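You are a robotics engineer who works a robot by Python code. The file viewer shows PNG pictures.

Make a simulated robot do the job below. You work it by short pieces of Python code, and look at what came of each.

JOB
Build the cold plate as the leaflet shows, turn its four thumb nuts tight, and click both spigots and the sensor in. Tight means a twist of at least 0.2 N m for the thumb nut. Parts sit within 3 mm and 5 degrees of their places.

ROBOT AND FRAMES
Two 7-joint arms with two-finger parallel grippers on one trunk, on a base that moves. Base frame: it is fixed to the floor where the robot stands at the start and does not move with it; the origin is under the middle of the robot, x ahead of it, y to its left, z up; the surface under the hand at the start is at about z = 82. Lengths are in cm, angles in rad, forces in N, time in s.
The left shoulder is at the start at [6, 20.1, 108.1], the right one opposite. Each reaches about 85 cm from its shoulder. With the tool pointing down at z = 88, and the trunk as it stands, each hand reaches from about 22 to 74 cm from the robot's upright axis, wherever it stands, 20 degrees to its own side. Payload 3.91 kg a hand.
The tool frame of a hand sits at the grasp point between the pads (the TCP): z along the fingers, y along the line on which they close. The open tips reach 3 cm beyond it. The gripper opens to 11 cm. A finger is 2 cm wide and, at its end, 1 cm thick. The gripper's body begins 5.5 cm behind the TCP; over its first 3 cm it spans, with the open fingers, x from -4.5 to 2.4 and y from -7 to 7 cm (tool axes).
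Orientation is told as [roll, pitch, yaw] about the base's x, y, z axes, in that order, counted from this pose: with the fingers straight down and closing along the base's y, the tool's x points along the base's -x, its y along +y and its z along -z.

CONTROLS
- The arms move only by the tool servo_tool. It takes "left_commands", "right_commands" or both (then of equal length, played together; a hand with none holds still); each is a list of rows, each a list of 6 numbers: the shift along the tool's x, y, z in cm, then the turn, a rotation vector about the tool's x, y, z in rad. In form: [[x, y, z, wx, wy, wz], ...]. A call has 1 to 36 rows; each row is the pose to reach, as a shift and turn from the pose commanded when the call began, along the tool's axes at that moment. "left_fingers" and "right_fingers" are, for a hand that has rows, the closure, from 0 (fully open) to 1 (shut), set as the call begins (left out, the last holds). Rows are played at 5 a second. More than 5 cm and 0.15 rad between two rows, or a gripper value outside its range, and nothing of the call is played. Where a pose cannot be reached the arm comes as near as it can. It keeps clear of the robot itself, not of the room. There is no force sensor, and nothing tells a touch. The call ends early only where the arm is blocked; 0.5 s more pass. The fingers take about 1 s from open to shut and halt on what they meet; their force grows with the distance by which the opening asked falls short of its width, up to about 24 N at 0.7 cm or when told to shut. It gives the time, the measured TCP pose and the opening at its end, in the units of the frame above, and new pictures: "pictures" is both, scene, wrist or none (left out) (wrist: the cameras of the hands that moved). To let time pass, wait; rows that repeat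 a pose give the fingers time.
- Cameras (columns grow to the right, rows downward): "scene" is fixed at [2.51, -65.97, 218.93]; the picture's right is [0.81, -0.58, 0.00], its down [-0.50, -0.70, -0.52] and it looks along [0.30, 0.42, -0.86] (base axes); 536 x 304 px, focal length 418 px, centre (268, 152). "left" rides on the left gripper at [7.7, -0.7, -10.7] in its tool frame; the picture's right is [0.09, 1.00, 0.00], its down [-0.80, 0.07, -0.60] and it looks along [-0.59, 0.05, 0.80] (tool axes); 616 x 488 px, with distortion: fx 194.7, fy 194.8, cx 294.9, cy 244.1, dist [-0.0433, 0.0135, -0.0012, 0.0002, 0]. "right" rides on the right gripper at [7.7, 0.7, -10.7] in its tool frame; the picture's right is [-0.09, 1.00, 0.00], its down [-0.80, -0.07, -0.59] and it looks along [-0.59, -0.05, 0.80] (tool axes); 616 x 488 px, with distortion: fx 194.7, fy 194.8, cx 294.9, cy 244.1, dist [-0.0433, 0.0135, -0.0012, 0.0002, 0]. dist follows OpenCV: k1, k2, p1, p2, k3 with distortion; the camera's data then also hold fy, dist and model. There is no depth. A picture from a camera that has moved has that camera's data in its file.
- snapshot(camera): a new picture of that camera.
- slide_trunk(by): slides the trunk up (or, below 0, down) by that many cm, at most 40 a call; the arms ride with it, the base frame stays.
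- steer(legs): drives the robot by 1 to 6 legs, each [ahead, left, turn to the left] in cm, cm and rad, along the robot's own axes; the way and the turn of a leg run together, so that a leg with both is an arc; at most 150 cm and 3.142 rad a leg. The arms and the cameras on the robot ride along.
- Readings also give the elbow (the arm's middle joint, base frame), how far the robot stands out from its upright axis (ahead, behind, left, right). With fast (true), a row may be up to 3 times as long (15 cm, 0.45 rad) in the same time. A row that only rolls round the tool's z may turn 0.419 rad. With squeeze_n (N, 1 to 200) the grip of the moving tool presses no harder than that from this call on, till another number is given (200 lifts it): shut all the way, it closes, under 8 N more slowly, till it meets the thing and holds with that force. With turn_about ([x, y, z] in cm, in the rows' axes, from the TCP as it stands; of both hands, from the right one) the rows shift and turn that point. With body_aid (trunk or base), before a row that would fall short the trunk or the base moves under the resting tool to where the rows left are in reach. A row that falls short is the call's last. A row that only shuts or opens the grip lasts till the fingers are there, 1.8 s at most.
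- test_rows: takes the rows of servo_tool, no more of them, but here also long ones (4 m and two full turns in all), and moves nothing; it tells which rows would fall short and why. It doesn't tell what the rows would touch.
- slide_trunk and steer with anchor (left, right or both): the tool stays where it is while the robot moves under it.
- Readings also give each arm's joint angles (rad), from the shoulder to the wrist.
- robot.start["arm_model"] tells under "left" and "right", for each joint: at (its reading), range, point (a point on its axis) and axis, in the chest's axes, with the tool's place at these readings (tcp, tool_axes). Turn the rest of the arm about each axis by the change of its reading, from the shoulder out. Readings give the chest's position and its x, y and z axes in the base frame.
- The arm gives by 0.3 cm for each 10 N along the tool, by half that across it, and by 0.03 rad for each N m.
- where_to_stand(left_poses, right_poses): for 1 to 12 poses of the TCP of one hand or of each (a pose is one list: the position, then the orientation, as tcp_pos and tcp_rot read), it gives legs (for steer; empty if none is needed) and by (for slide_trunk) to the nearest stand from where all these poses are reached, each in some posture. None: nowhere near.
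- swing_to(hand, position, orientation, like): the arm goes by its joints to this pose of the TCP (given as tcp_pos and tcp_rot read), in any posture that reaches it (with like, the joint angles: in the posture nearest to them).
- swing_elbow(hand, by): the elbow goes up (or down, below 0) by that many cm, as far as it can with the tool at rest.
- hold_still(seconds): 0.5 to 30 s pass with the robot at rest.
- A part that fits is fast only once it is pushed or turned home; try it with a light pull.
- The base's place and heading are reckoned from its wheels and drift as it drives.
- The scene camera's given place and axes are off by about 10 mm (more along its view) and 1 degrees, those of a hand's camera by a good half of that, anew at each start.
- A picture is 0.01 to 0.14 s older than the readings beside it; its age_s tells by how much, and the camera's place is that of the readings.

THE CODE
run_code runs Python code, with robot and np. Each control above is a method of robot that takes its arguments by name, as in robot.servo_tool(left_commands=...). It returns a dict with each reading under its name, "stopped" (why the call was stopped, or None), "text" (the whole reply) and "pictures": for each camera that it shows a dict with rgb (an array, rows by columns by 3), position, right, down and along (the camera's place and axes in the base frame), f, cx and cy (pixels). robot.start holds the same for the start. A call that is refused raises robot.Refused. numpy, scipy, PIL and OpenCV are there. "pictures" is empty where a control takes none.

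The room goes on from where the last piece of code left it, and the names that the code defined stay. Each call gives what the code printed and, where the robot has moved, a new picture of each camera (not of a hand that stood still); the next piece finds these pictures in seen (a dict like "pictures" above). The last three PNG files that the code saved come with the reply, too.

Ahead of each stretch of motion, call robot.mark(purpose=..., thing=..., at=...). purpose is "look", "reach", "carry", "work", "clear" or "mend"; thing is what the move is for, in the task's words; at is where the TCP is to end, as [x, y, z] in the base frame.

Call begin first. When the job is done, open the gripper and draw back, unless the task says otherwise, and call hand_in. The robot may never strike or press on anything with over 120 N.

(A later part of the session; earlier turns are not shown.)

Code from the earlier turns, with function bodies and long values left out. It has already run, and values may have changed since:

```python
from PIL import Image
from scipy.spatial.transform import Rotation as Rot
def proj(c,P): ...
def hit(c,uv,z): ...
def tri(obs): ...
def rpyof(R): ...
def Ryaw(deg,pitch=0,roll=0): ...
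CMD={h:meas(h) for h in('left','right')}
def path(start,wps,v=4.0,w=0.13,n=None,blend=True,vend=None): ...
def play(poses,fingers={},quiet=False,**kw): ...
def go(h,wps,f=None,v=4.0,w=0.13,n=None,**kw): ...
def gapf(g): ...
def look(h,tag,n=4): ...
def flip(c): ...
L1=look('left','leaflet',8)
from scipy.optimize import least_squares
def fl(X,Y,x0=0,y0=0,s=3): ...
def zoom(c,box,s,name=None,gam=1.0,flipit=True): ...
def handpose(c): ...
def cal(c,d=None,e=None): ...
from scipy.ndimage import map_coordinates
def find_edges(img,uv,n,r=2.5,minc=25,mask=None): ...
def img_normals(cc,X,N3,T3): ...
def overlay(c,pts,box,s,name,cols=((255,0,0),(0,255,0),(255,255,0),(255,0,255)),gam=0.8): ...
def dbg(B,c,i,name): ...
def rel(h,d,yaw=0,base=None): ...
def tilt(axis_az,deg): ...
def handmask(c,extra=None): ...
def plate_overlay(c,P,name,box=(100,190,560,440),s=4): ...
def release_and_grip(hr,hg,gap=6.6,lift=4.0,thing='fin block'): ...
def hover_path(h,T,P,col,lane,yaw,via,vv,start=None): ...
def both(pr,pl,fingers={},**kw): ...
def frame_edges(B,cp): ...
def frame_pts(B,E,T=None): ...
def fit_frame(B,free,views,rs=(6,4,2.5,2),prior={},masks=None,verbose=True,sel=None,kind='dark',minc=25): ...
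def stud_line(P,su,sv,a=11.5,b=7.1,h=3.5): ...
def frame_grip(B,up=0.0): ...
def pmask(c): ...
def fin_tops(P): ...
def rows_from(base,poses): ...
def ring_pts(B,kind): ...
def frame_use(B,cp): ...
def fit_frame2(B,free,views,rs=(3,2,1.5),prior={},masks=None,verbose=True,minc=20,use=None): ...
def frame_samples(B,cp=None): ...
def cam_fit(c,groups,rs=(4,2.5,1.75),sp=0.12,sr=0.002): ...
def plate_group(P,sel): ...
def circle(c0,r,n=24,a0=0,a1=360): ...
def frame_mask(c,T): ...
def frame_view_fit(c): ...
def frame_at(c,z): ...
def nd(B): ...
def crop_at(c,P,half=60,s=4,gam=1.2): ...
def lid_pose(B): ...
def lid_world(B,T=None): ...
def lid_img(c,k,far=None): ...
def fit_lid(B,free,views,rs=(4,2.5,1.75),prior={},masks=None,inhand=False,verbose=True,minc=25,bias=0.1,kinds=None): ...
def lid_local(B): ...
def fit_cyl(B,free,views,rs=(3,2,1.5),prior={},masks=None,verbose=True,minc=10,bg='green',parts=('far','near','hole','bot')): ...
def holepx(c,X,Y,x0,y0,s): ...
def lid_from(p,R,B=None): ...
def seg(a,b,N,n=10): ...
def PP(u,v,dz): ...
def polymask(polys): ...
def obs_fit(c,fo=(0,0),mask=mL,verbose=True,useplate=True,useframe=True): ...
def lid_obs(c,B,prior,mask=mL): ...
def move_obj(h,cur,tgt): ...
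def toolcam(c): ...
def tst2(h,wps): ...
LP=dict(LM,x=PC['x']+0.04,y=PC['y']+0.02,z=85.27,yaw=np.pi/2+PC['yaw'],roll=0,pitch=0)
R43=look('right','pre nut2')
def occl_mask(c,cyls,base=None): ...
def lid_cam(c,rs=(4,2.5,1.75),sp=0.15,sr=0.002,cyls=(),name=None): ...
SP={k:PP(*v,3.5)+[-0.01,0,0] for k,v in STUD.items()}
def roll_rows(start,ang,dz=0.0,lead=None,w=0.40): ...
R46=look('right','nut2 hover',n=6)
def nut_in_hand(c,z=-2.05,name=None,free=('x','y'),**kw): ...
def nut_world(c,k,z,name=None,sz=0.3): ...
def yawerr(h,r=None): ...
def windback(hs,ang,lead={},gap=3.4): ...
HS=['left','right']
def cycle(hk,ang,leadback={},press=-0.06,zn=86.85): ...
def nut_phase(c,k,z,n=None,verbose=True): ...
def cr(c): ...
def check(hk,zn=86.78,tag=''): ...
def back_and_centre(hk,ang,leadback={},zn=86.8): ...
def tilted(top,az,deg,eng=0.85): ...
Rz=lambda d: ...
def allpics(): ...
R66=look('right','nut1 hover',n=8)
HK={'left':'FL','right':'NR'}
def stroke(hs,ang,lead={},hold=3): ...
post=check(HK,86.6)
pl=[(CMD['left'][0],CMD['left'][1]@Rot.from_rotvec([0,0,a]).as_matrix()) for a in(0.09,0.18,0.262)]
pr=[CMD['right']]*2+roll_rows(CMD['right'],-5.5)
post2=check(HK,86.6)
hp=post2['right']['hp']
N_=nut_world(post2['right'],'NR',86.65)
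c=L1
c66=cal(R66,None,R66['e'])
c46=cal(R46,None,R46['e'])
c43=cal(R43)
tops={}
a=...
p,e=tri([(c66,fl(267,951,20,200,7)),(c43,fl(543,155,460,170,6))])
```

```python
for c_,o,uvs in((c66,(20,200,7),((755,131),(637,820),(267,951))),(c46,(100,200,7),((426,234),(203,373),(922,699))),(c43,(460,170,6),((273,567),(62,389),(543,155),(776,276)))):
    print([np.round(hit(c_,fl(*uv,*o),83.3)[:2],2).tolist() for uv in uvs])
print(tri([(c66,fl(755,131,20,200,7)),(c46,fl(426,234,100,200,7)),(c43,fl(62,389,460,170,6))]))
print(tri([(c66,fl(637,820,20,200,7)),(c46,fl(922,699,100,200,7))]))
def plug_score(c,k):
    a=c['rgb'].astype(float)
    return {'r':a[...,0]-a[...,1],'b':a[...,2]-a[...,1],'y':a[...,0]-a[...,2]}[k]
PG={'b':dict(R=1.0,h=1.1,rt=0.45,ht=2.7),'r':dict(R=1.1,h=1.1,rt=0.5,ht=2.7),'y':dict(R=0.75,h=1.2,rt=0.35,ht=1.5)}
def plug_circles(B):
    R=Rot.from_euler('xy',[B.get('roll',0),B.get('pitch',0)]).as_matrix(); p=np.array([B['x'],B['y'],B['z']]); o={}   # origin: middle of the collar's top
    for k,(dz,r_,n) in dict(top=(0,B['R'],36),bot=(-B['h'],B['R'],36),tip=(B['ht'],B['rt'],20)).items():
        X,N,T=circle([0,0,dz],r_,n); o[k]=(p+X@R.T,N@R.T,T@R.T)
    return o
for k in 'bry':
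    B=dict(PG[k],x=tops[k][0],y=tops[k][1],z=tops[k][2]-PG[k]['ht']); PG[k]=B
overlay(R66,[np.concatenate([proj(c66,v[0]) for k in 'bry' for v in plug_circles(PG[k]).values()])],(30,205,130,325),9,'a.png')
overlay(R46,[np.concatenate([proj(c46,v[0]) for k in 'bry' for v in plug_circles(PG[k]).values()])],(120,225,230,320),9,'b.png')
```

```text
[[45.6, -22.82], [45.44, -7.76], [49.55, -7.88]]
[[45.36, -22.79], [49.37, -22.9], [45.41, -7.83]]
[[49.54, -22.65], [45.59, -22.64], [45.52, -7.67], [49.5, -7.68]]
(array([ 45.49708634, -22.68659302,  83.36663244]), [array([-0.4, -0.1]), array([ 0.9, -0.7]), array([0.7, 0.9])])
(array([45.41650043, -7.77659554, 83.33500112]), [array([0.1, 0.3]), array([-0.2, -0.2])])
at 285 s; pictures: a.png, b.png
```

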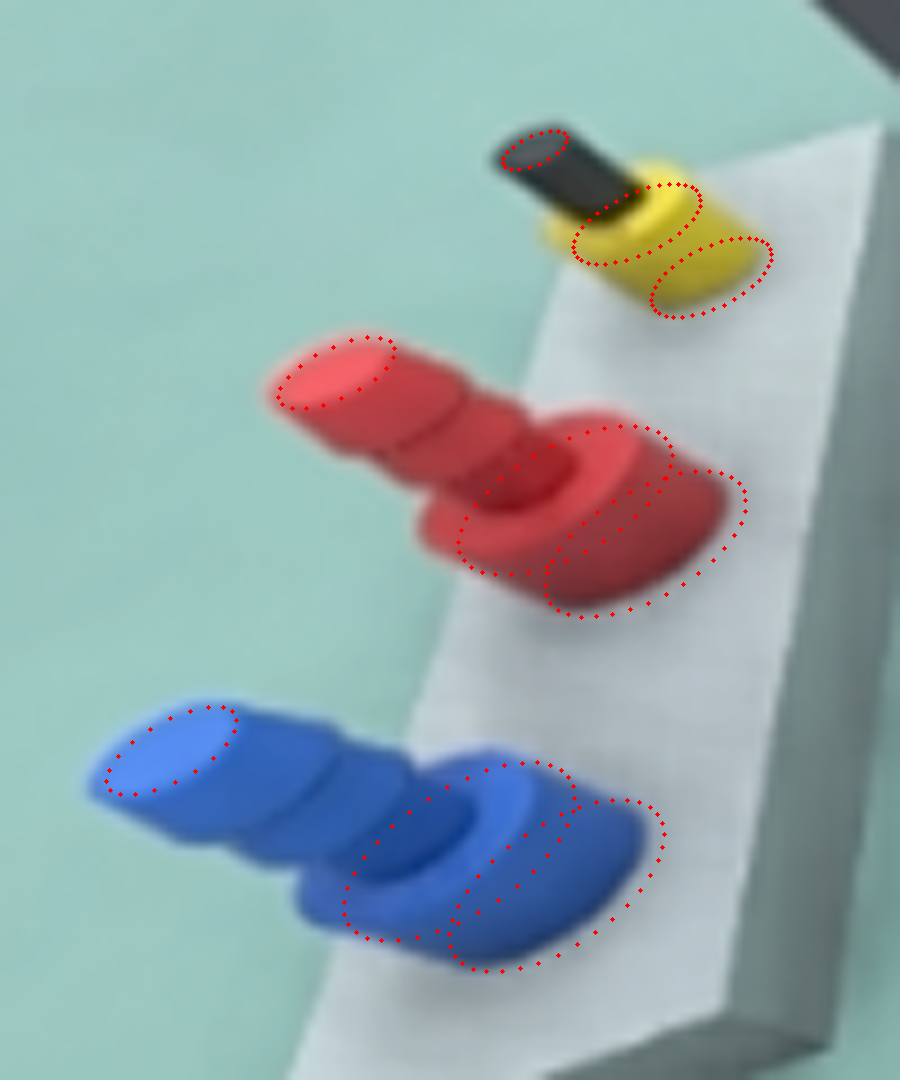

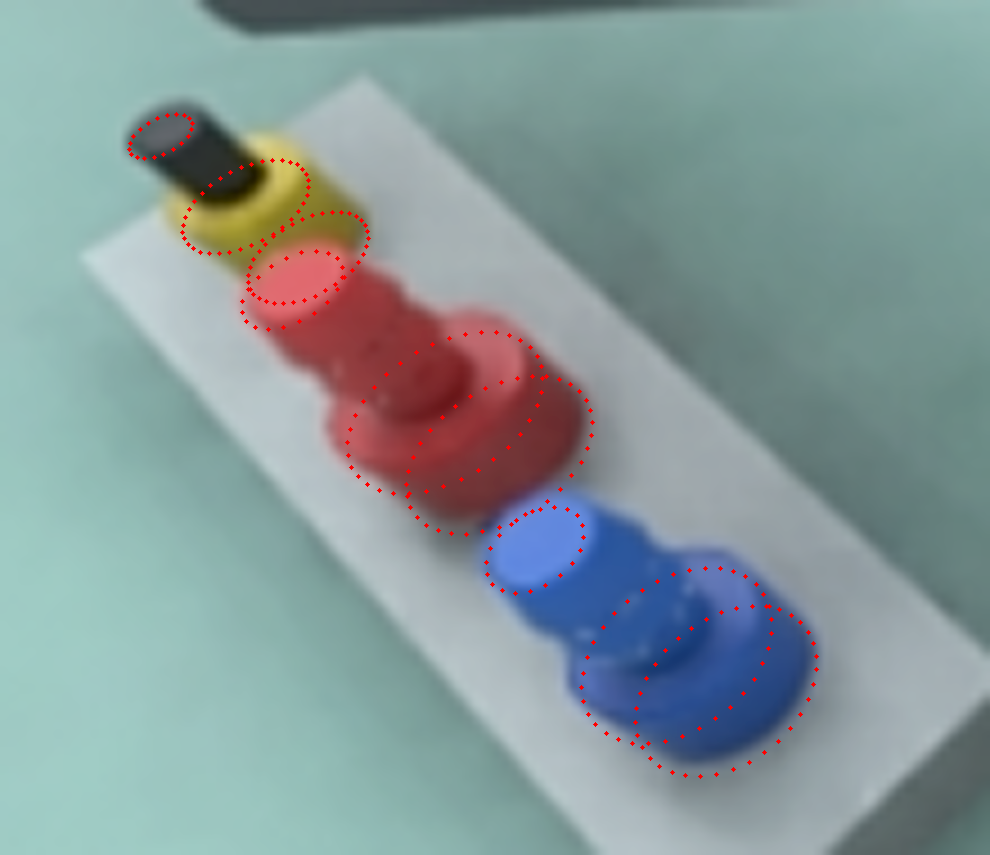

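```python
def fit_plug(B,k,free,views,rs=(3,2,1.5),prior={},verbose=True,masks=None,minc=18,parts=('tipfar','tipnear','topfar','topnear','bot')):
    B=dict(B);B0=dict(B); ccs=[cal(c,None,c.get('e')) for c in views]
    for r in rs:
        ms=[]; g=plug_circles(B)
        for j,(c,cc) in enumerate(zip(views,ccs)):
            a=c['rgb'].astype(float); sc=plug_score(c,k); br=a[...,2] if k=='b' else a[...,0]
            m=handmask(c).astype(np.uint8) if masks is None else masks[j].astype(np.uint8)
            m2=occl_mask(c,[(B['x'],B['y'],B['z'],B['z']+B['ht'],B['rt']+0.22)],m)
            for part in parts:
                key=part[:3]; X,N,T=g[key]; v=cc['position']-X; v/=np.linalg.norm(v,axis=1,keepdims=True); d=(v*N).sum(1); uv,n=img_normals(cc,X,N,T); mm=m; mc=minc
                if part=='tipfar': sel=d<0; img=a[...,1] if k=='y' else -sc
                elif part=='tipnear': sel=d>0.15; img=-a.mean(2); mc=8
                elif part=='topfar': sel=d<0; img=-sc; mm=m2
                elif part=='topnear': sel=d>0.15; img=-br; mc=10
                else: sel=d>0.05; img=-sc
                M,ok=find_edges(img,uv,n,r if 'near' not in part else min(r,2),mc,mm); ok&=sel
                if ok.any(): ms.append((j,key,np.where(ok)[0],M[ok],n[ok],0.3 if 'near' in part else 0.4))
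        def f(x):
            g=plug_circles(dict(B,**dict(zip(free,x))))
            return np.concatenate([((proj(ccs[j],g[key][0][i])-M)*n).sum(1)/sg for j,key,i,M,n,sg in ms]+[[(x[i]-B0.get(q,0))/prior.get(q,2.0) for i,q in enumerate(free)]])
        s=least_squares(f,[B.get(q,0) for q in free],loss='soft_l1'); B.update(zip(free,map(float,s.x)))
    sd=np.sqrt(np.diag(np.linalg.inv(s.jac.T@s.jac)))
    if verbose: print(k,{q:(round(float(np.degrees(B[q])),2) if q in('roll','pitch') else round(B[q],3)) for q in free},'sd',np.round(sd,3),'n',sum(len(m[2]) for m in ms),'med px %.2f'%(0.3*np.median(abs(s.fun))))
    g=plug_circles(B); B['_dbg']=[(np.concatenate([proj(ccs[j],g[key][0][i]) for jj,key,i,M,n,sg in ms if jj==j]),np.concatenate([M for jj,key,i,M,n,sg in ms if jj==j])) for j in range(len(views))]
    return B
for k,ht in(('b',2.25),('r',2.25),('y',1.2)):
    B=dict(PG[k],z=tops[k][2]-ht,ht=ht,h=1.45,rt=PG[k]['rt']+0.05)
    PG[k]=fit_plug(B,k,['x','y','z','R','h','rt','ht'],[R66,R46,R43])
for j,(c,box,nm) in enumerate(((R66,(30,205,130,325),'a.png'),(R43,(480,170,616,270),'b.png'))):
    j=[0,2][j]; overlay(c,[np.concatenate([PG[k]['_dbg'][j][i] for k in 'bry']) for i in(0,1)],box,9,nm)
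```

```text
b {'x': 47.452, 'y': -10.242, 'z': 84.819, 'R': 0.986, 'h': 1.259, 'rt': 0.505, 'ht': 2.348} sd [0.007 0.008 0.013 0.008 0.017 0.007 0.014] n 138 med px 0.19
r {'x': 47.476, 'y': -15.266, 'z': 84.828, 'R': 1.081, 'h': 1.302, 'rt': 0.51, 'ht': 2.331} sd [0.007 0.008 0.01  0.008 0.014 0.009 0.011] n 161 med px 0.22
y {'x': 47.493, 'y': -20.261, 'z': 84.756, 'R': 0.717, 'h': 1.273, 'rt': 0.406, 'ht': 1.315} sd [0.008 0.009 0.016 0.016 0.014 0.01  0.018] n 130 med px 0.19
at 285 s; pictures: a.png, b.png
```

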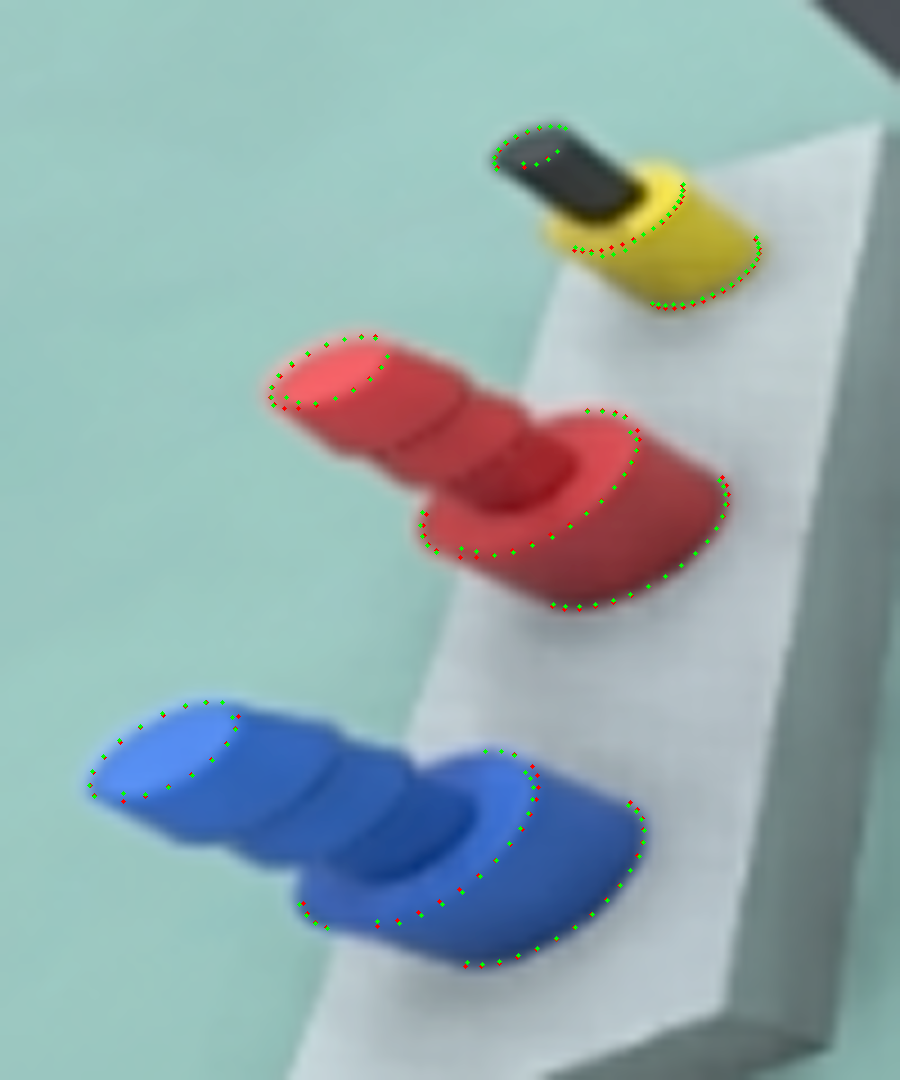

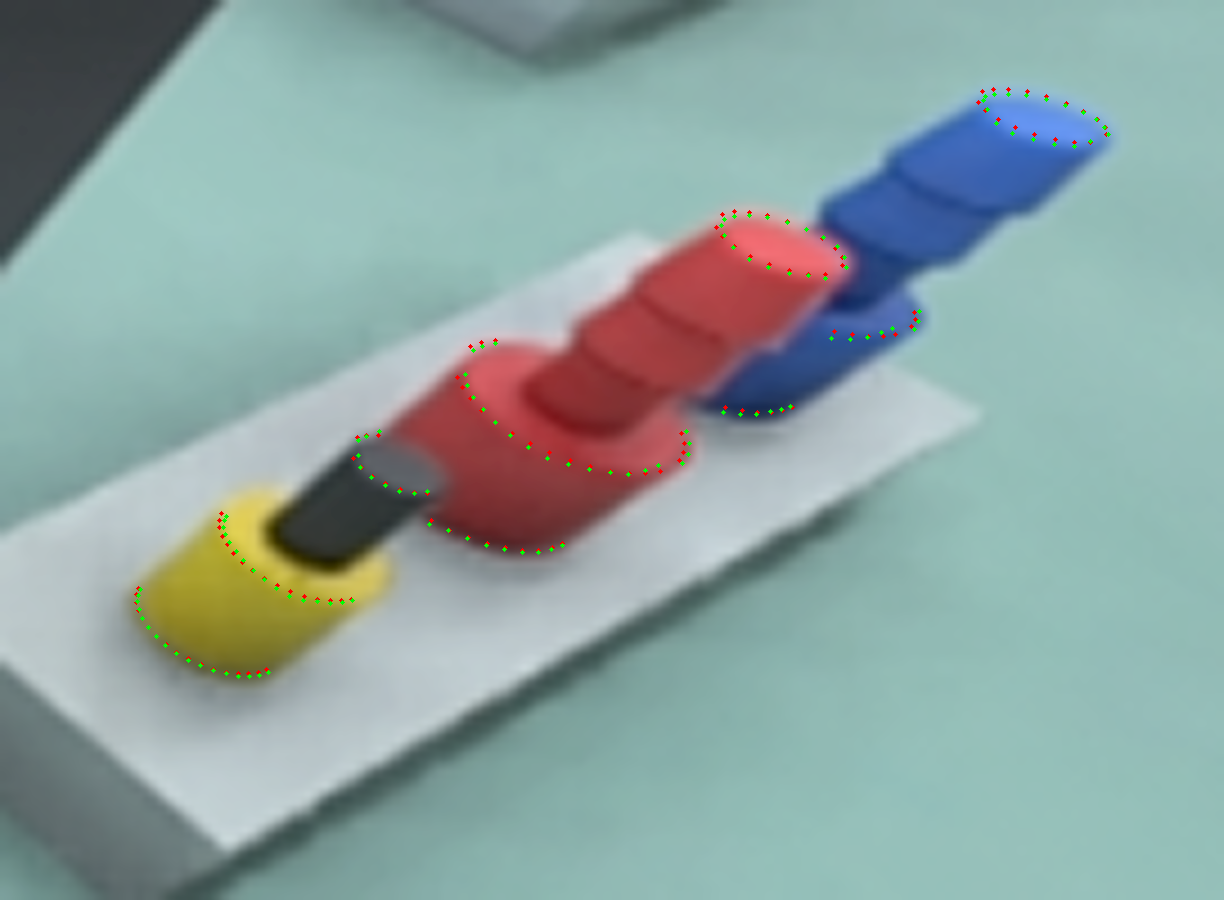

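```python
pr=[CMD['right']]*3+roll_rows(CMD['right'],5.2,lead=[0,0,-0.05])
g1=rel('left',[0,0,0.15]); Rob=tilt(-90,30)@Ryaw(-90)
pl=[CMD['left'],g1]+path(g1,[rel('left',[-0.2,0.5,3.2],10),(np.array([33.6,32,94.2]),Rob)],v=[1.2,3],w=0.135)
print(len(pr),len(pl))
robot.mark(purpose='work',thing='thumb nut',at=CMD['right'][0].tolist())
r=both(pr,pl,{'right':1,'left':gapf(8.6)})
post=check({'right':'NR'},86.5); L60=look('left','parked',n=6)
zoom(L60,(230,200,420,320),7,'a.png',0.8)
```

```text
18 19
right pos [26.35 -0.23 88.72] rpy° [  0.2   0.1 -34.1] gap 2.43 err [-0.33 -0.14  0.46] [ 0.004  0.004 -0.005] q [ 0.23  1.13  1.07  2.31 -1.4   1.24  2.49]
left pos [33.45 32.16 94.38] rpy° [  0.1 -30.2 -90. ] gap 8.63 err [-0.15  0.16  0.18] [-0.003 -0.001  0.   ] q [ 1.4   0.51  1.08  2.05 -0.35  0.93 -1.71]
t 290.3 chest [-0.02, 3.27, 108.03] stopped None
n [28, 0, 0, 0, 0, 0, 0] med 0.12 hand [26.366 -0.292 88.788] [  0.1    0.09 -34.11] raw [26.37 -0.18 88.83] [  0.13   0.09 -34.1 ]
NR z 86.60 yaw -34.1 n 96 {12: (0.01, 24.6, 28.7)}
   right twist -0.0054 gap 2.43
at 290 s; pictures: scene, right, left, a.png
```

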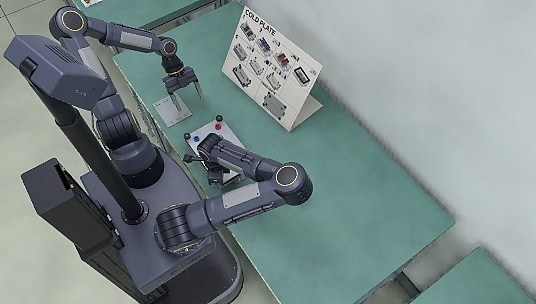

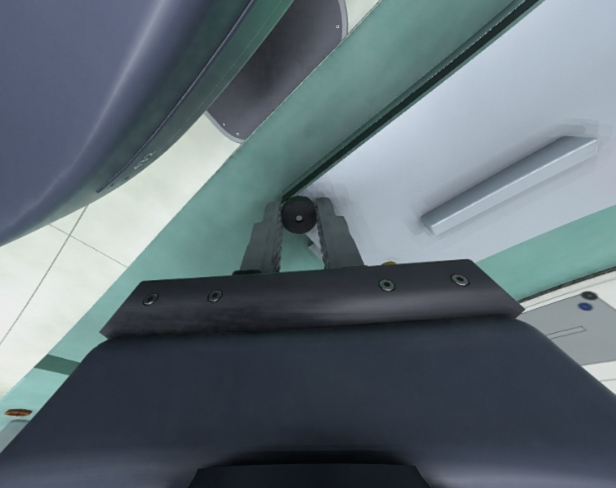

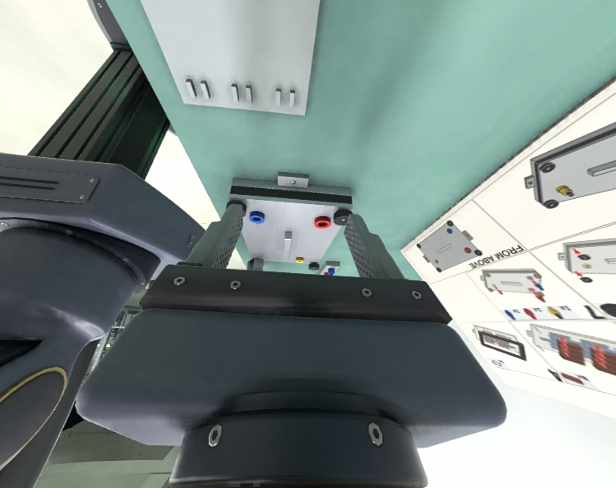

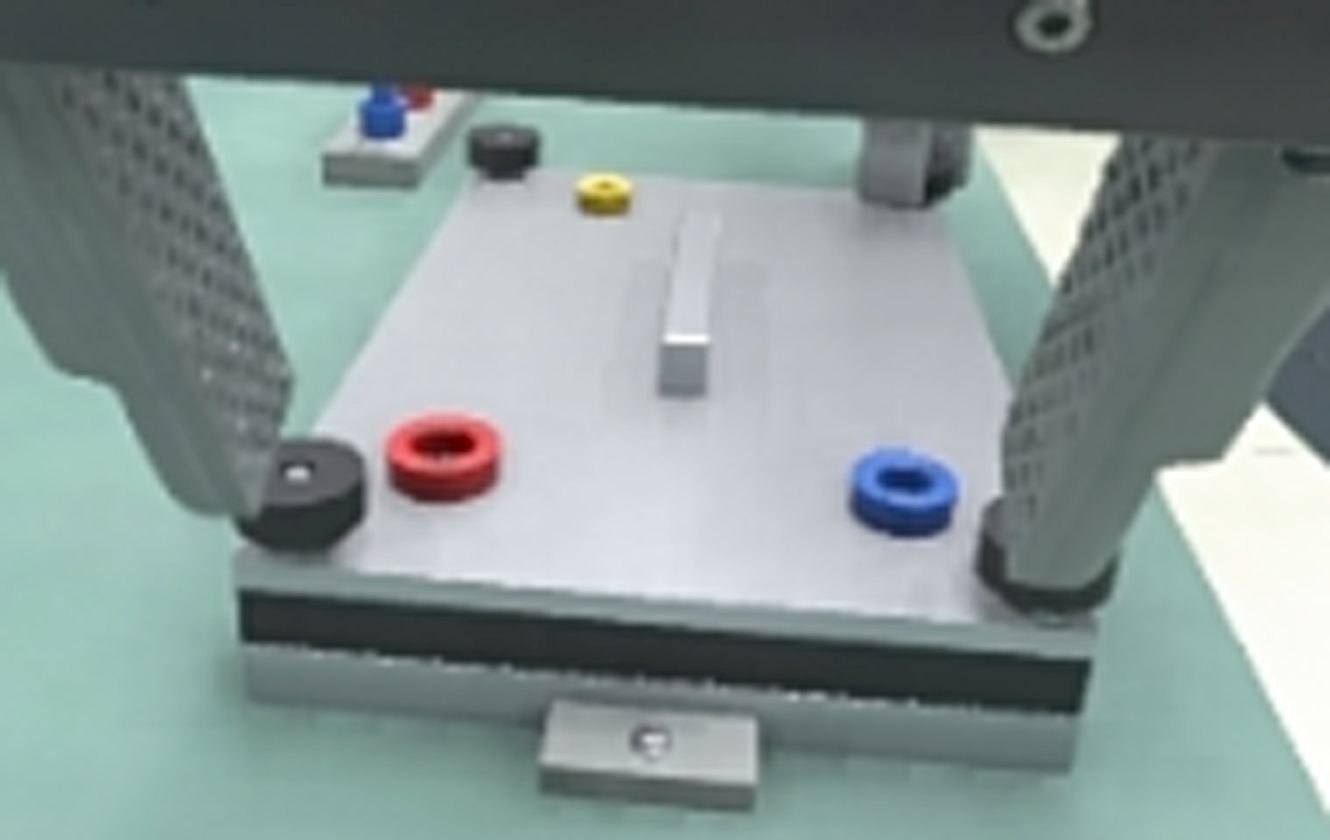

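```python
robot.mark(purpose='work',thing='thumb nut',at=CMD['right'][0].tolist())
r=play({'right':[(CMD['right'][0],CMD['right'][1]@Rot.from_rotvec([0,0,a]).as_matrix()) for a in(0.09,0.18,0.262)]})
post2=check({'right':'NR'},86.5)
Image.fromarray(np.hstack([zoom(d['right'],(290,238,350,298),9,None,0.55) for d in(post,post2)])).save('a.png')
```

```text
right pos [26.32 -0.22 88.74] rpy° [  0.2  -0.1 -48.3] gap 2.38 err [-0.36 -0.13  0.48] [0.002 0.001 0.009] q [ 0.22  1.11  1.06  2.32 -1.4   1.23  2.74]
t 291.3 chest [-0.08, 3.27, 107.89] stopped None
n [24, 9, 3, 10] med 0.34 hand [26.354 -0.345 88.659] [  0.51  -0.06 -48.19] raw [26.32 -0.11 88.87] [ 2.00e-01 -4.00e-02 -4.83e+01]
NR z 86.50 yaw -48.3 n 96 {12: (0.011, 23.0, 11.3)}
   right twist 0.0086 gap 2.38
at 291 s; pictures: scene, right, a.png
```

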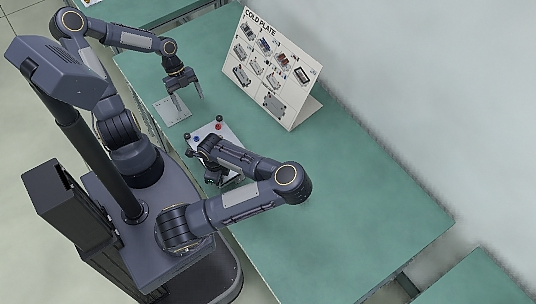

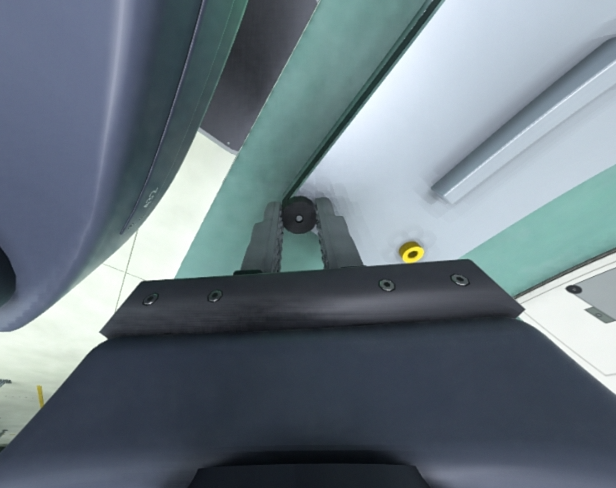

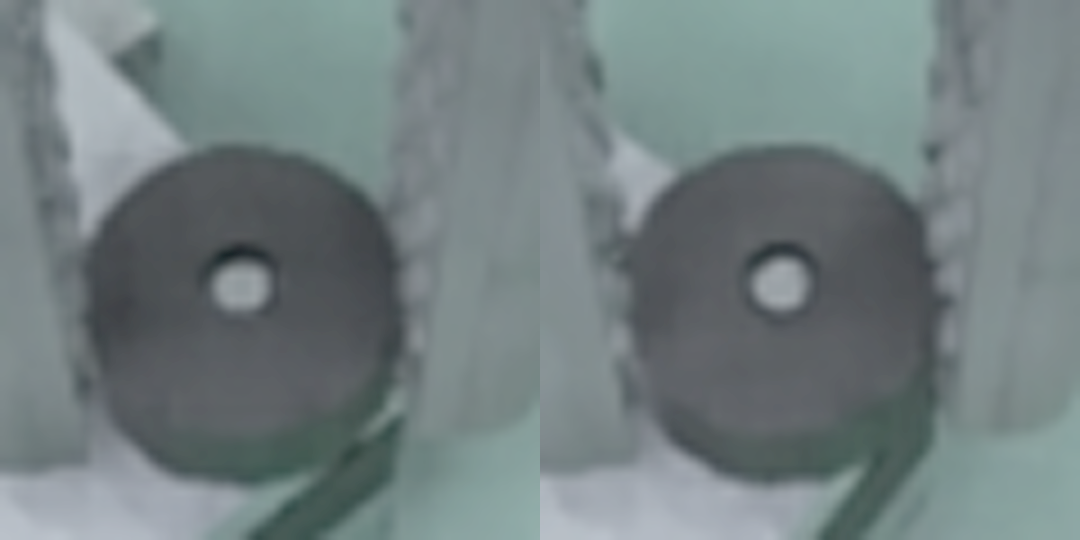

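```python
OCC={k:(SP[k][0],SP[k][1],85.3,86.8,1.5) for k in SP}
for k in 'bry': PG[k].pop('_dbg',None)
PG['b'].update(h=1.3); PG['r'].update(h=1.3); PG['y'].update(h=1.3,R=0.74)
def plug_grasp(k): return np.array([PG[k]['x'],PG[k]['y'],PG[k]['z']+1.95])
OFFR=np.array([0.3,0.27,-0.42])
gp=plug_grasp('b')+OFFR
g0=rel('right',[0,0,0.1])
pr=[CMD['right'],g0]+path(g0,[rel('right',[0.5,-0.3,3.4],12),(gp+[-3,1.4,5.2],Ryaw(48)),(gp+[0,0,3.6],Ryaw(60)),(gp,Ryaw(60))],v=[1.3,3,2,0.9],w=0.14)
print(len(pr))
robot.mark(purpose='reach',thing='blue spigot',at=plug_grasp('b').tolist())
t=robot.test_rows(right_commands=rows_from(CMD['right'],pr))['text']; assert t.startswith('every'),t
r=play({'right':pr},{'right':gapf(3.9)})
R70=look('right','at blue',n=6)
def plug_rel(c,k,B=None,free=('x','y','z'),name=None,prior=dict(z=0.08)):
    c['nomask']=True; B=fit_plug(B or PG[k],k,list(free),[c],rs=(5,3,2,1.5),prior=prior); c.pop('nomask')
    hp=c.get('hp') or handpose(c); t=hp[1].T@(np.array([B['x'],B['y'],B['z']])-hp[0]); print('in tool',np.round(t,3))
    if name: dbg(B,c,0,name)
    return B,t
Bb,tb=plug_rel(R70,'b',name='a.png')
```

```text
23
right pos [ 47.37 -10.3   86.76] rpy° [ 0.5  0.1 59.9] gap 3.89 err [-0.38 -0.33  0.41] [ 0.002  0.008 -0.002] q [ 0.6   1.26  1.18  1.74 -1.49  1.45  0.03]
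t 297.2 chest [-0.05, 3.25, 107.85] stopped None
b {'x': 47.496, 'y': -10.006, 'z': 84.764} sd [0.015 0.023 0.043] n 39 med px 0.09
in tool [-0.173  0.015  2.038]
at 297 s; pictures: scene, right, a.png
```

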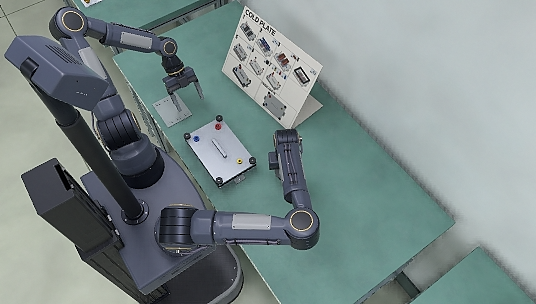

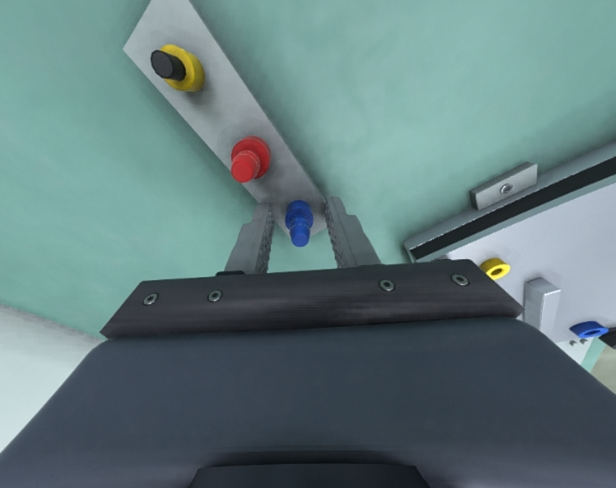

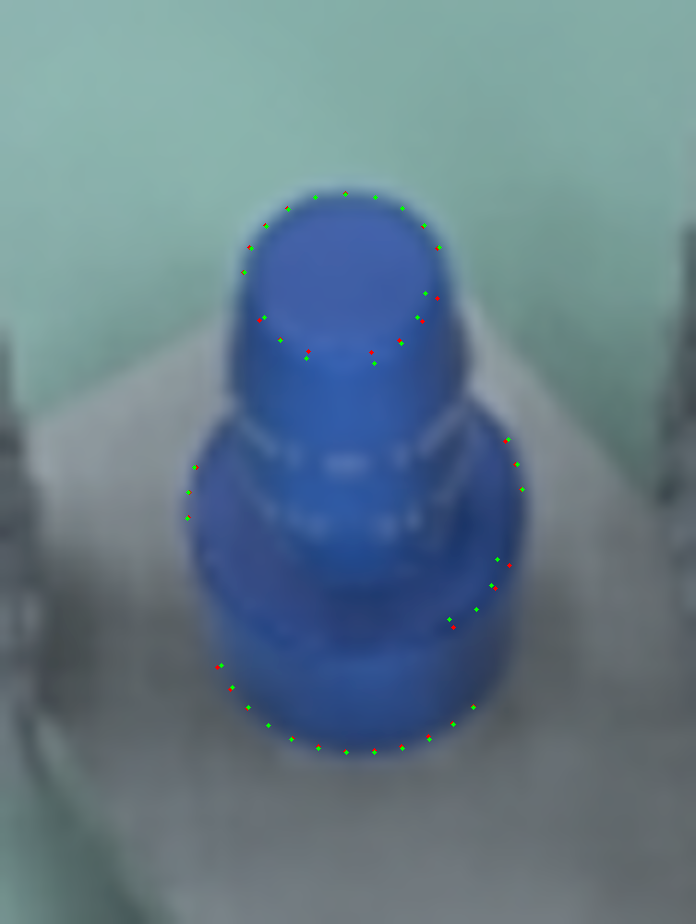

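```python
P0,R0_=lid_pose(LP); PORT={k:P0+R0_@[LP[k+'u'],-LP[k+'v'],LP['ph']] for k in 'rby'}; print(PORT)
def fetch(k,t,yaw,via,thing):
    R=CMD['right'][1]; g0=(CMD['right'][0]+R@[t[0]*0.9,t[1]*0.9,(t[2]-1.95)*0.9],R); y0=np.degrees(rpyof(R)[2])
    ph=PORT[k]+[0,0,5.4]+OFFR+[0,0,-0.05]
    ps=[g0]*5+path(g0,[(g0[0]+[0,0,2.0],R)],v=0.7,n=4)[:-1]
    ps+=path(ps[-1],[(g0[0]+[0,0,2.6],R),(g0[0]+[-1.0,1.6,6.0],Rz((yaw-y0)*0.08)@R)]+via+[(ph+[0.3,-0.6,1.2],Rz((yaw-y0)*0.97)@R),(ph,Ryaw(yaw))],v=[1.2,2.0]+[3.4]*(len(via)+1)+[1.0])
    robot.mark(purpose='carry',thing=thing,at=ph.tolist())
    tt=robot.test_rows(right_commands=rows_from(CMD['right'],ps))['text']; assert tt.startswith('every'),tt
    return play({'right':ps},{'right':1})
r=fetch('b',tb,115,[],'blue spigot')
R71=look('right','blue hover',n=8); L61=look('left','watch blue',n=8)
hr=lid_cam(R71,name='a.png')
def plug_held(c,k,z=1.96,name=None,free=('x','y','z'),prior=dict(z=0.04)):
    hp=c['hp']; p=hp[0]+hp[1]@[0,0,z]; return plug_rel(c,k,dict(PG[k],x=p[0],y=p[1],z=p[2]),free,name,prior)
Bh,th=plug_held(R71,'b',name='b.png'); Bt,_=plug_held(R71,'b',free=('x','y','z','roll','pitch'),prior=dict(z=0.04,roll=0.05,pitch=0.05))
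zoom(L61,(310,215,400,295),12,'c.png',0.8)
```

```text
{'r': array([38.27146475, 20.1248664 , 85.96      ]), 'b': array([28.63148535, 20.10493672, 85.96      ]), 'y': array([36.69799904,  2.45157565, 85.96      ])}
right pos [28.64 20.22 91.45] rpy° [ 1.000e-01 -3.000e-01  1.148e+02] gap 1.88 err [-0.29 -0.15  0.56] [ 0.005  0.004 -0.003] q [-0.26  1.5   1.21  1.68 -1.42  1.53 -0.11]
t 302.5 chest [-0.07, 3.35, 107.98] stopped None
n [34, 16, 13, 11, 5, 0, 7] med 0.33 hand [28.747 20.143 91.535] [ 9.000e-02 -1.400e-01  1.148e+02] raw [28.68 20.24 91.54] [  0.13  -0.26 114.78]
b {'x': 28.705, 'y': 20.074, 'z': 89.564} sd [0.016 0.023 0.035] n 19 med px 0.14
in tool [0.049 0.065 1.971]
b {'x': 28.857, 'y': 20.122, 'z': 89.561, 'roll': 0.72, 'pitch': -3.74} sd [0.047 0.026 0.042 0.01  0.02 ] n 17 med px 0.11
in tool [ 0.07  -0.093  1.974]
at 303 s; pictures: scene, right, a.png, b.png, c.png
```

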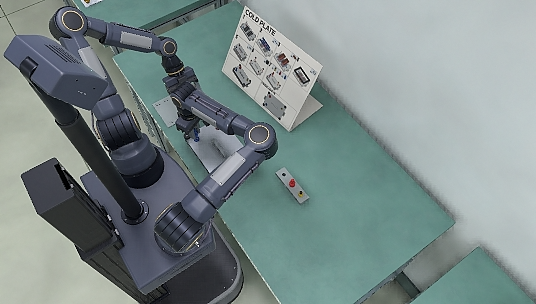

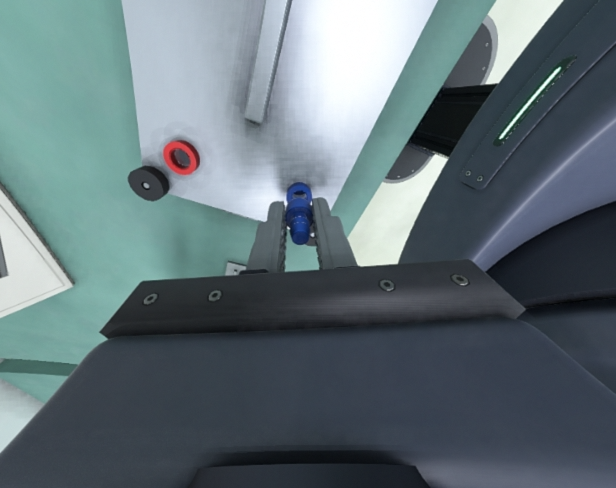

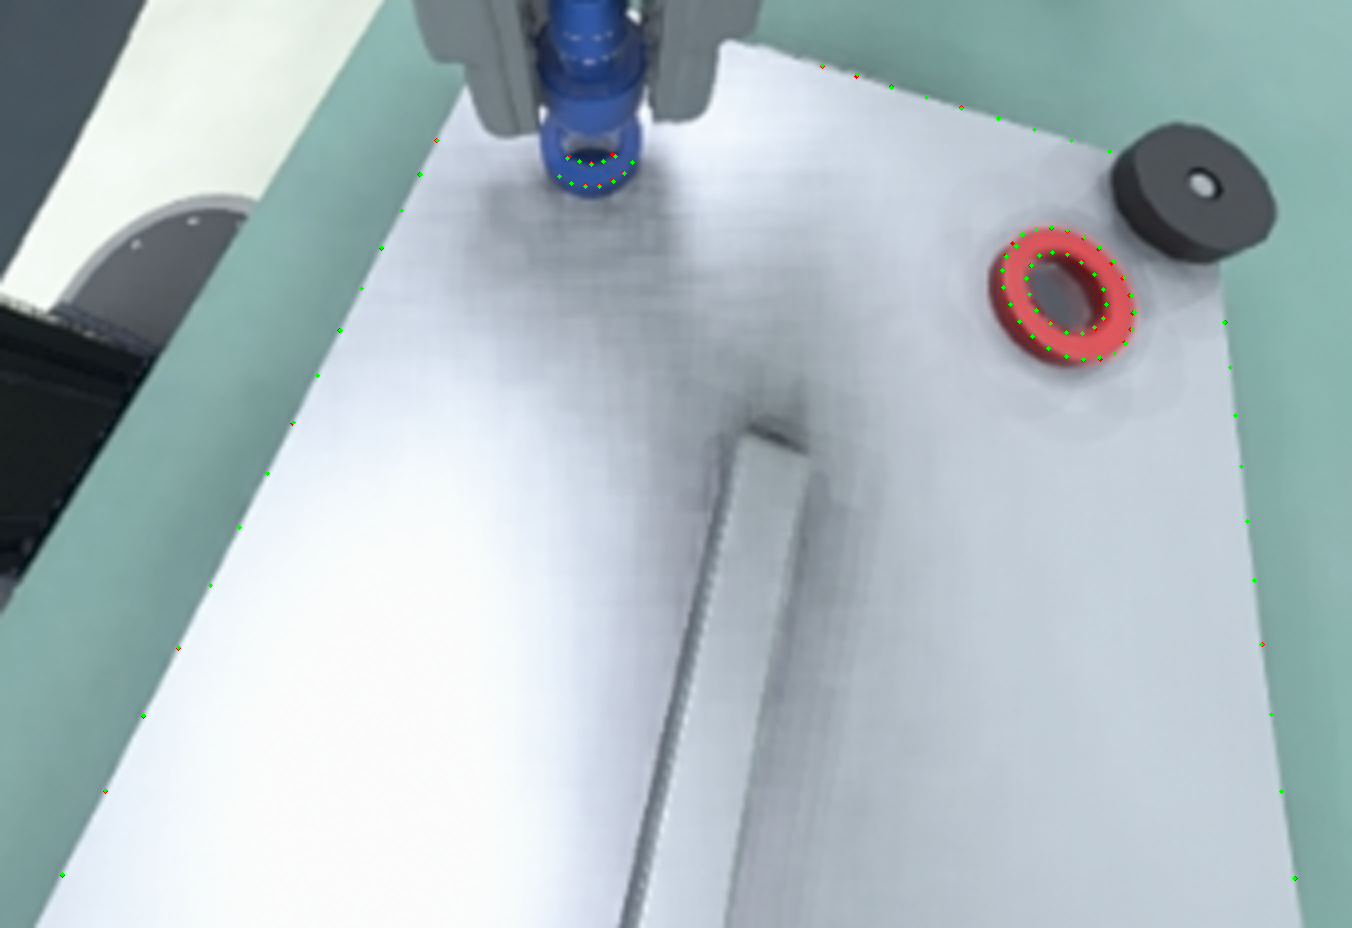

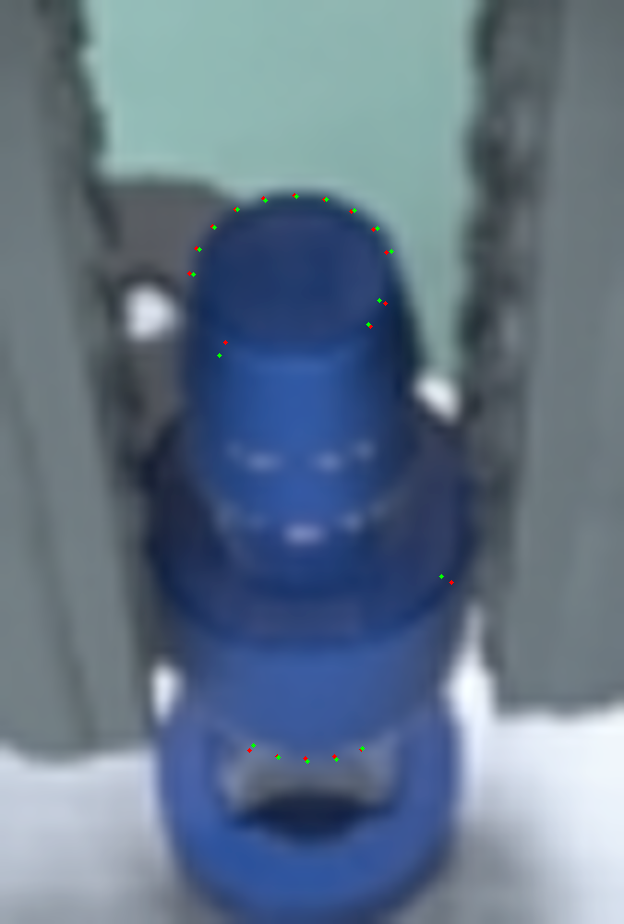

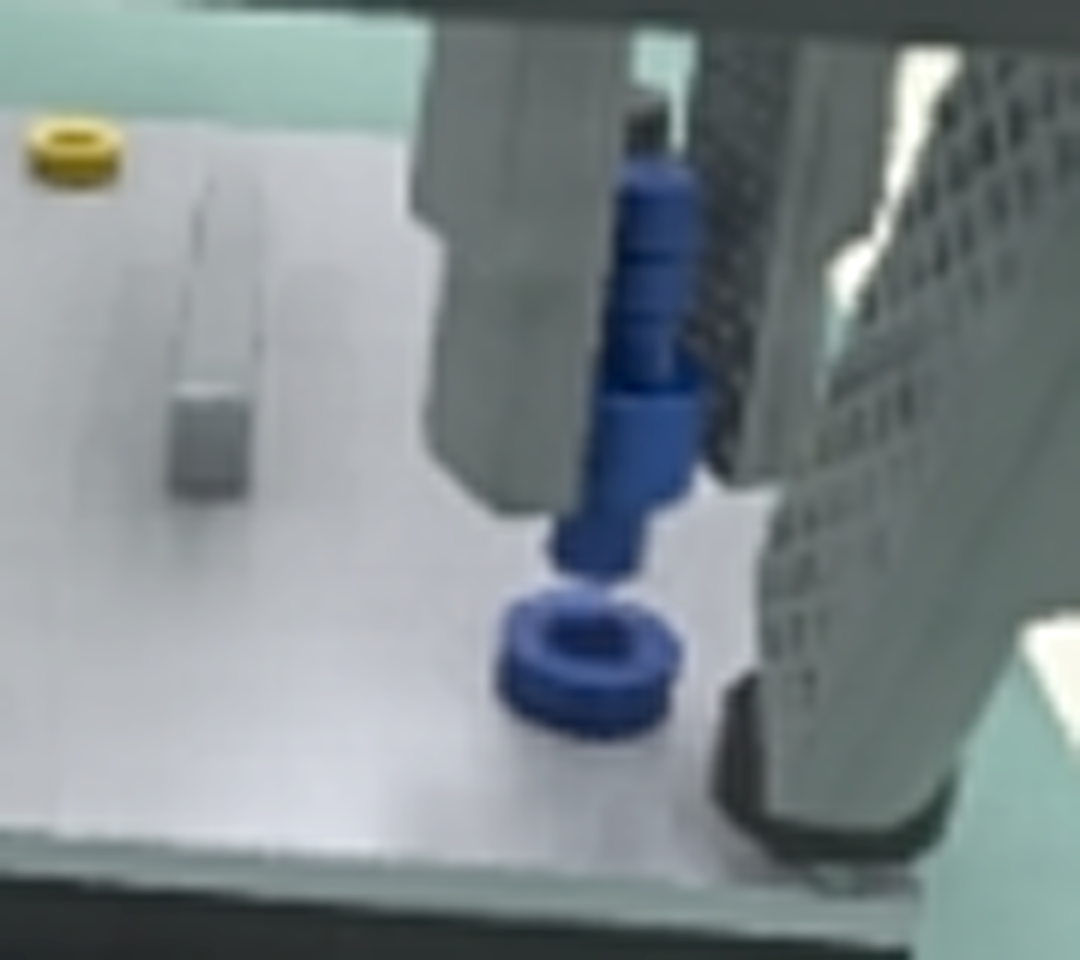

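```python
mObs=polymask([[(272,232),(282,222),(372,222),(374,262),(368,283),(392,292),(392,320),(255,320),(255,280),(272,272)]])
def obs_cam(c):
    c['nomask']=True; m=occl_mask(c,list(OCC.values()),mObs); gs=[]; cc=cal(c); c.pop('nomask')
    for k,X,N,T in lid_world(LP):
        if k=='hole' or k[0]=='y': continue
        if k[1:]=='o':
            far=((cc['position']-X)*N).sum(1)>0
            for f_ in(True,False): s=far==f_; gs.append((X[s],N[s],T[s],lid_img(c,k,f_),25,m,0.4))
        elif k=='out': gs.append((X,N,T,lid_img(c,k),15,m,0.3))
    return cam_fit(c,gs,rs=(3,2,1.5))
obs_cam(L60); L61['e']=L60['e']
for k_ in('position','right','down','along'): L61[k_]=L60[k_]
def plug_wire(k,p,sl=1.2,sr=None):
    B=dict(PG[k],x=p[0],y=p[1],z=p[2]); g=plug_circles(B); sr=sr or LP[k+'i']-0.03
    return np.concatenate([g['top'][0][::2],g['bot'][0][::2],g['tip'][0][::2],circle(np.array(p)-[0,0,B['h']+sl],sr,16)[0]])
cl=cal(L60,None,L60['e'])
overlay(L61,[proj(cl,plug_wire('b',[28.755,20.10,89.57])),proj(cl,circle(PORT['b'],1.085,20)[0])],(340,220,385,282),18,'a.png')
```

```text
n [59, 13, 11, 10, 9] med 0.55 hand [33.54  32.216 94.363] [  0.1  -30.39 -90.02] raw [33.36 32.08 94.43] [  0.11 -30.18 -90.04]
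at 303 s; pictures: a.png
```

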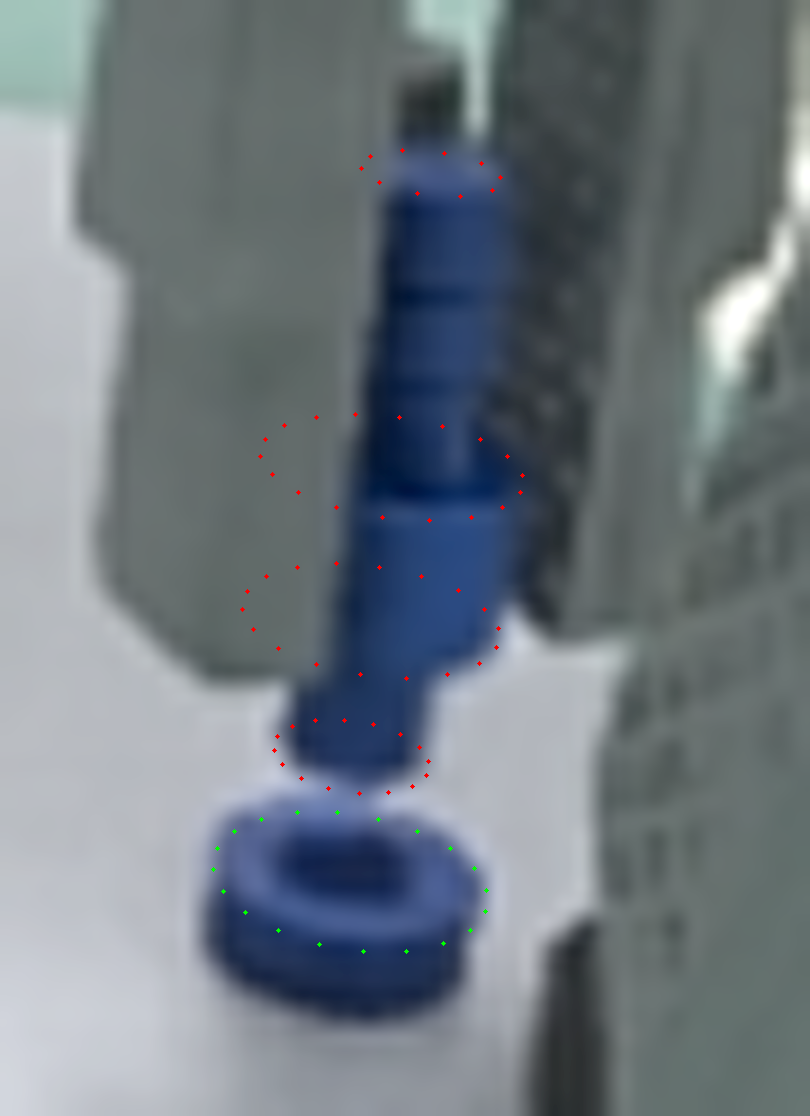

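```python
g=rel('right',[-0.07,0.01,-1.7])
robot.mark(purpose='carry',thing='blue spigot',at=g[0].tolist())
r=play({'right':path(CMD['right'],[(g[0]+[0,0,1.0],g[1]),g],v=[0.4,0.3],n=6)})
R72=look('right','blue started',n=6); L62=look('left','watch blue',n=6)
hr=lid_cam(R72); Bh,th=plug_held(R72,'b')
Image.fromarray(np.hstack([zoom(L62,(340,225,385,285),14,None,0.8),zoom(R72,(293,238,338,298),14,None,0.7)])).save('a.png')
```

```text
right pos [28.55 20.14 89.82] rpy° [  0.2  -0.3 114.8] gap 1.88 err [-0.31 -0.24  0.63] [ 0.004  0.005 -0.003] q [-0.25  1.53  1.19  1.68 -1.45  1.51 -0.1 ]
t 303.9 chest [-0.08, 3.35, 107.95] stopped None
n [30, 16, 13, 11, 1, 0, 0] med 0.4 hand [28.673 20.076 89.855] [ 8.0000e-02 -1.9000e-01  1.1486e+02] raw [28.72 20.12 89.78] [  0.18  -0.25 114.83]
b {'x': 28.55, 'y': 20.271, 'z': 87.579} sd [0.024 0.062 0.093] n 17 med px 0.24
in tool [-0.221  0.026  2.277]
at 304 s; pictures: scene, right, a.png
```

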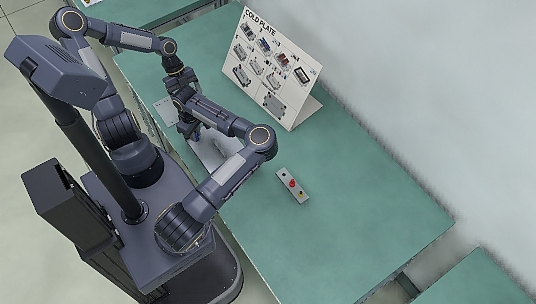

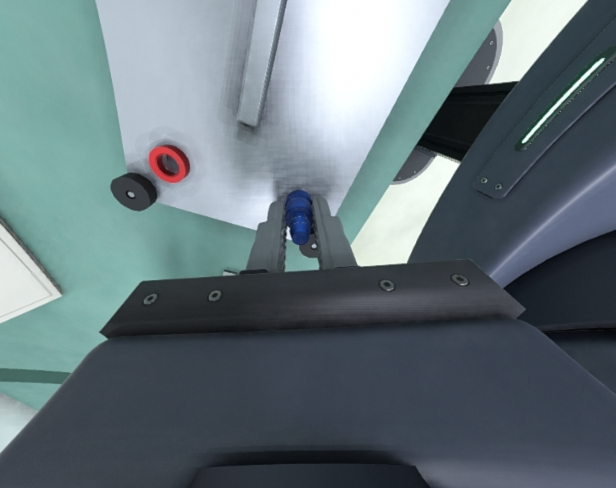

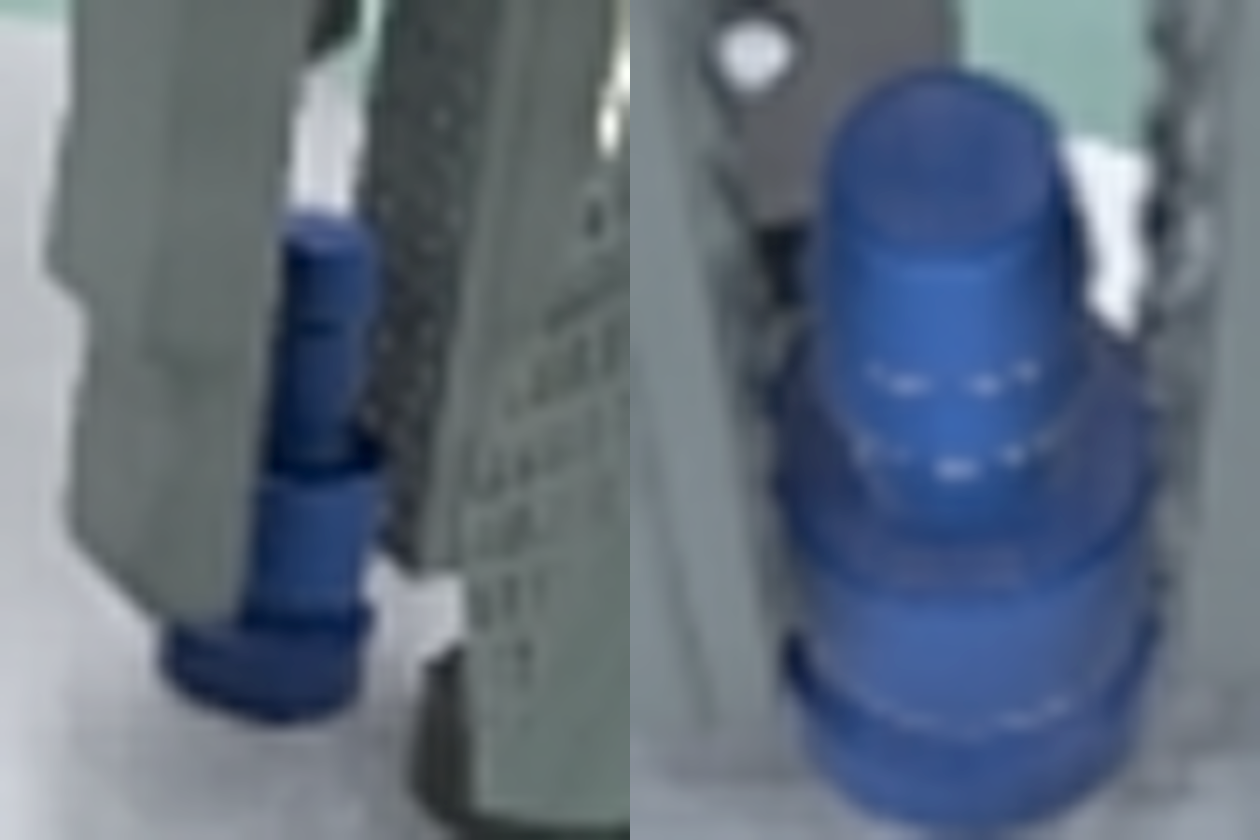

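```python
g=rel('right',[0,0,-1.32])
robot.mark(purpose='work',thing='blue spigot',at=g[0].tolist())
r=go('right',[g],n=5)
R73=look('right','blue pressed',n=6); L63=look('left','watch blue',n=6)
hr=lid_cam(R73)
def shift_px(c0,c1,box):
    """sub-pixel shift of the flipped picture c1 against c0 in box"""
    x0,y0,x1,y1=box; a=flip(c0).astype(float); b=flip(c1).astype(float); yy,xx=np.mgrid[y0:y1,x0:x1]
    def f(p): 
        return np.concatenate([((map_coordinates(b[...,k],[yy+p[1],xx+p[0]],order=3,mode='nearest')*p[2]+p[3])-a[y0:y1,x0:x1,k]).ravel() for k in range(3)])/10
    best=min((least_squares(f,[0,dy,1,0],loss='soft_l1',diff_step=None) for dy in(-1,1)),key=lambda s:s.cost); return np.round(best.x[:2],2)
print('slip in hand px',shift_px(R72,R73,(308,240,323,278)))
Image.fromarray(np.hstack([zoom(L63,(340,225,385,285),14,None,0.8),zoom(R73,(293,238,338,298),14,None,0.7)])).save('a.png')
```

```text
right pos [28.54 20.18 89.15] rpy° [ 1.000e-01 -3.000e-01  1.148e+02] gap 1.93 err [-0.32 -0.2   1.28] [ 0.005  0.004 -0.003] q [-0.25  1.54  1.18  1.68 -1.46  1.5  -0.1 ]
t 305.2 chest [-0.05, 3.27, 107.91] stopped None
n [30, 16, 13, 11, 2, 0, 0] med 0.35 hand [28.64  20.089 89.276] [-8.0000e-02 -2.0000e-01  1.1487e+02] raw [28.57 20.1  89.37] [ 1.0000e-02 -3.3000e-01  1.1488e+02]
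slip in hand px [-0.   -1.07]
at 305 s; pictures: scene, right, a.png
```

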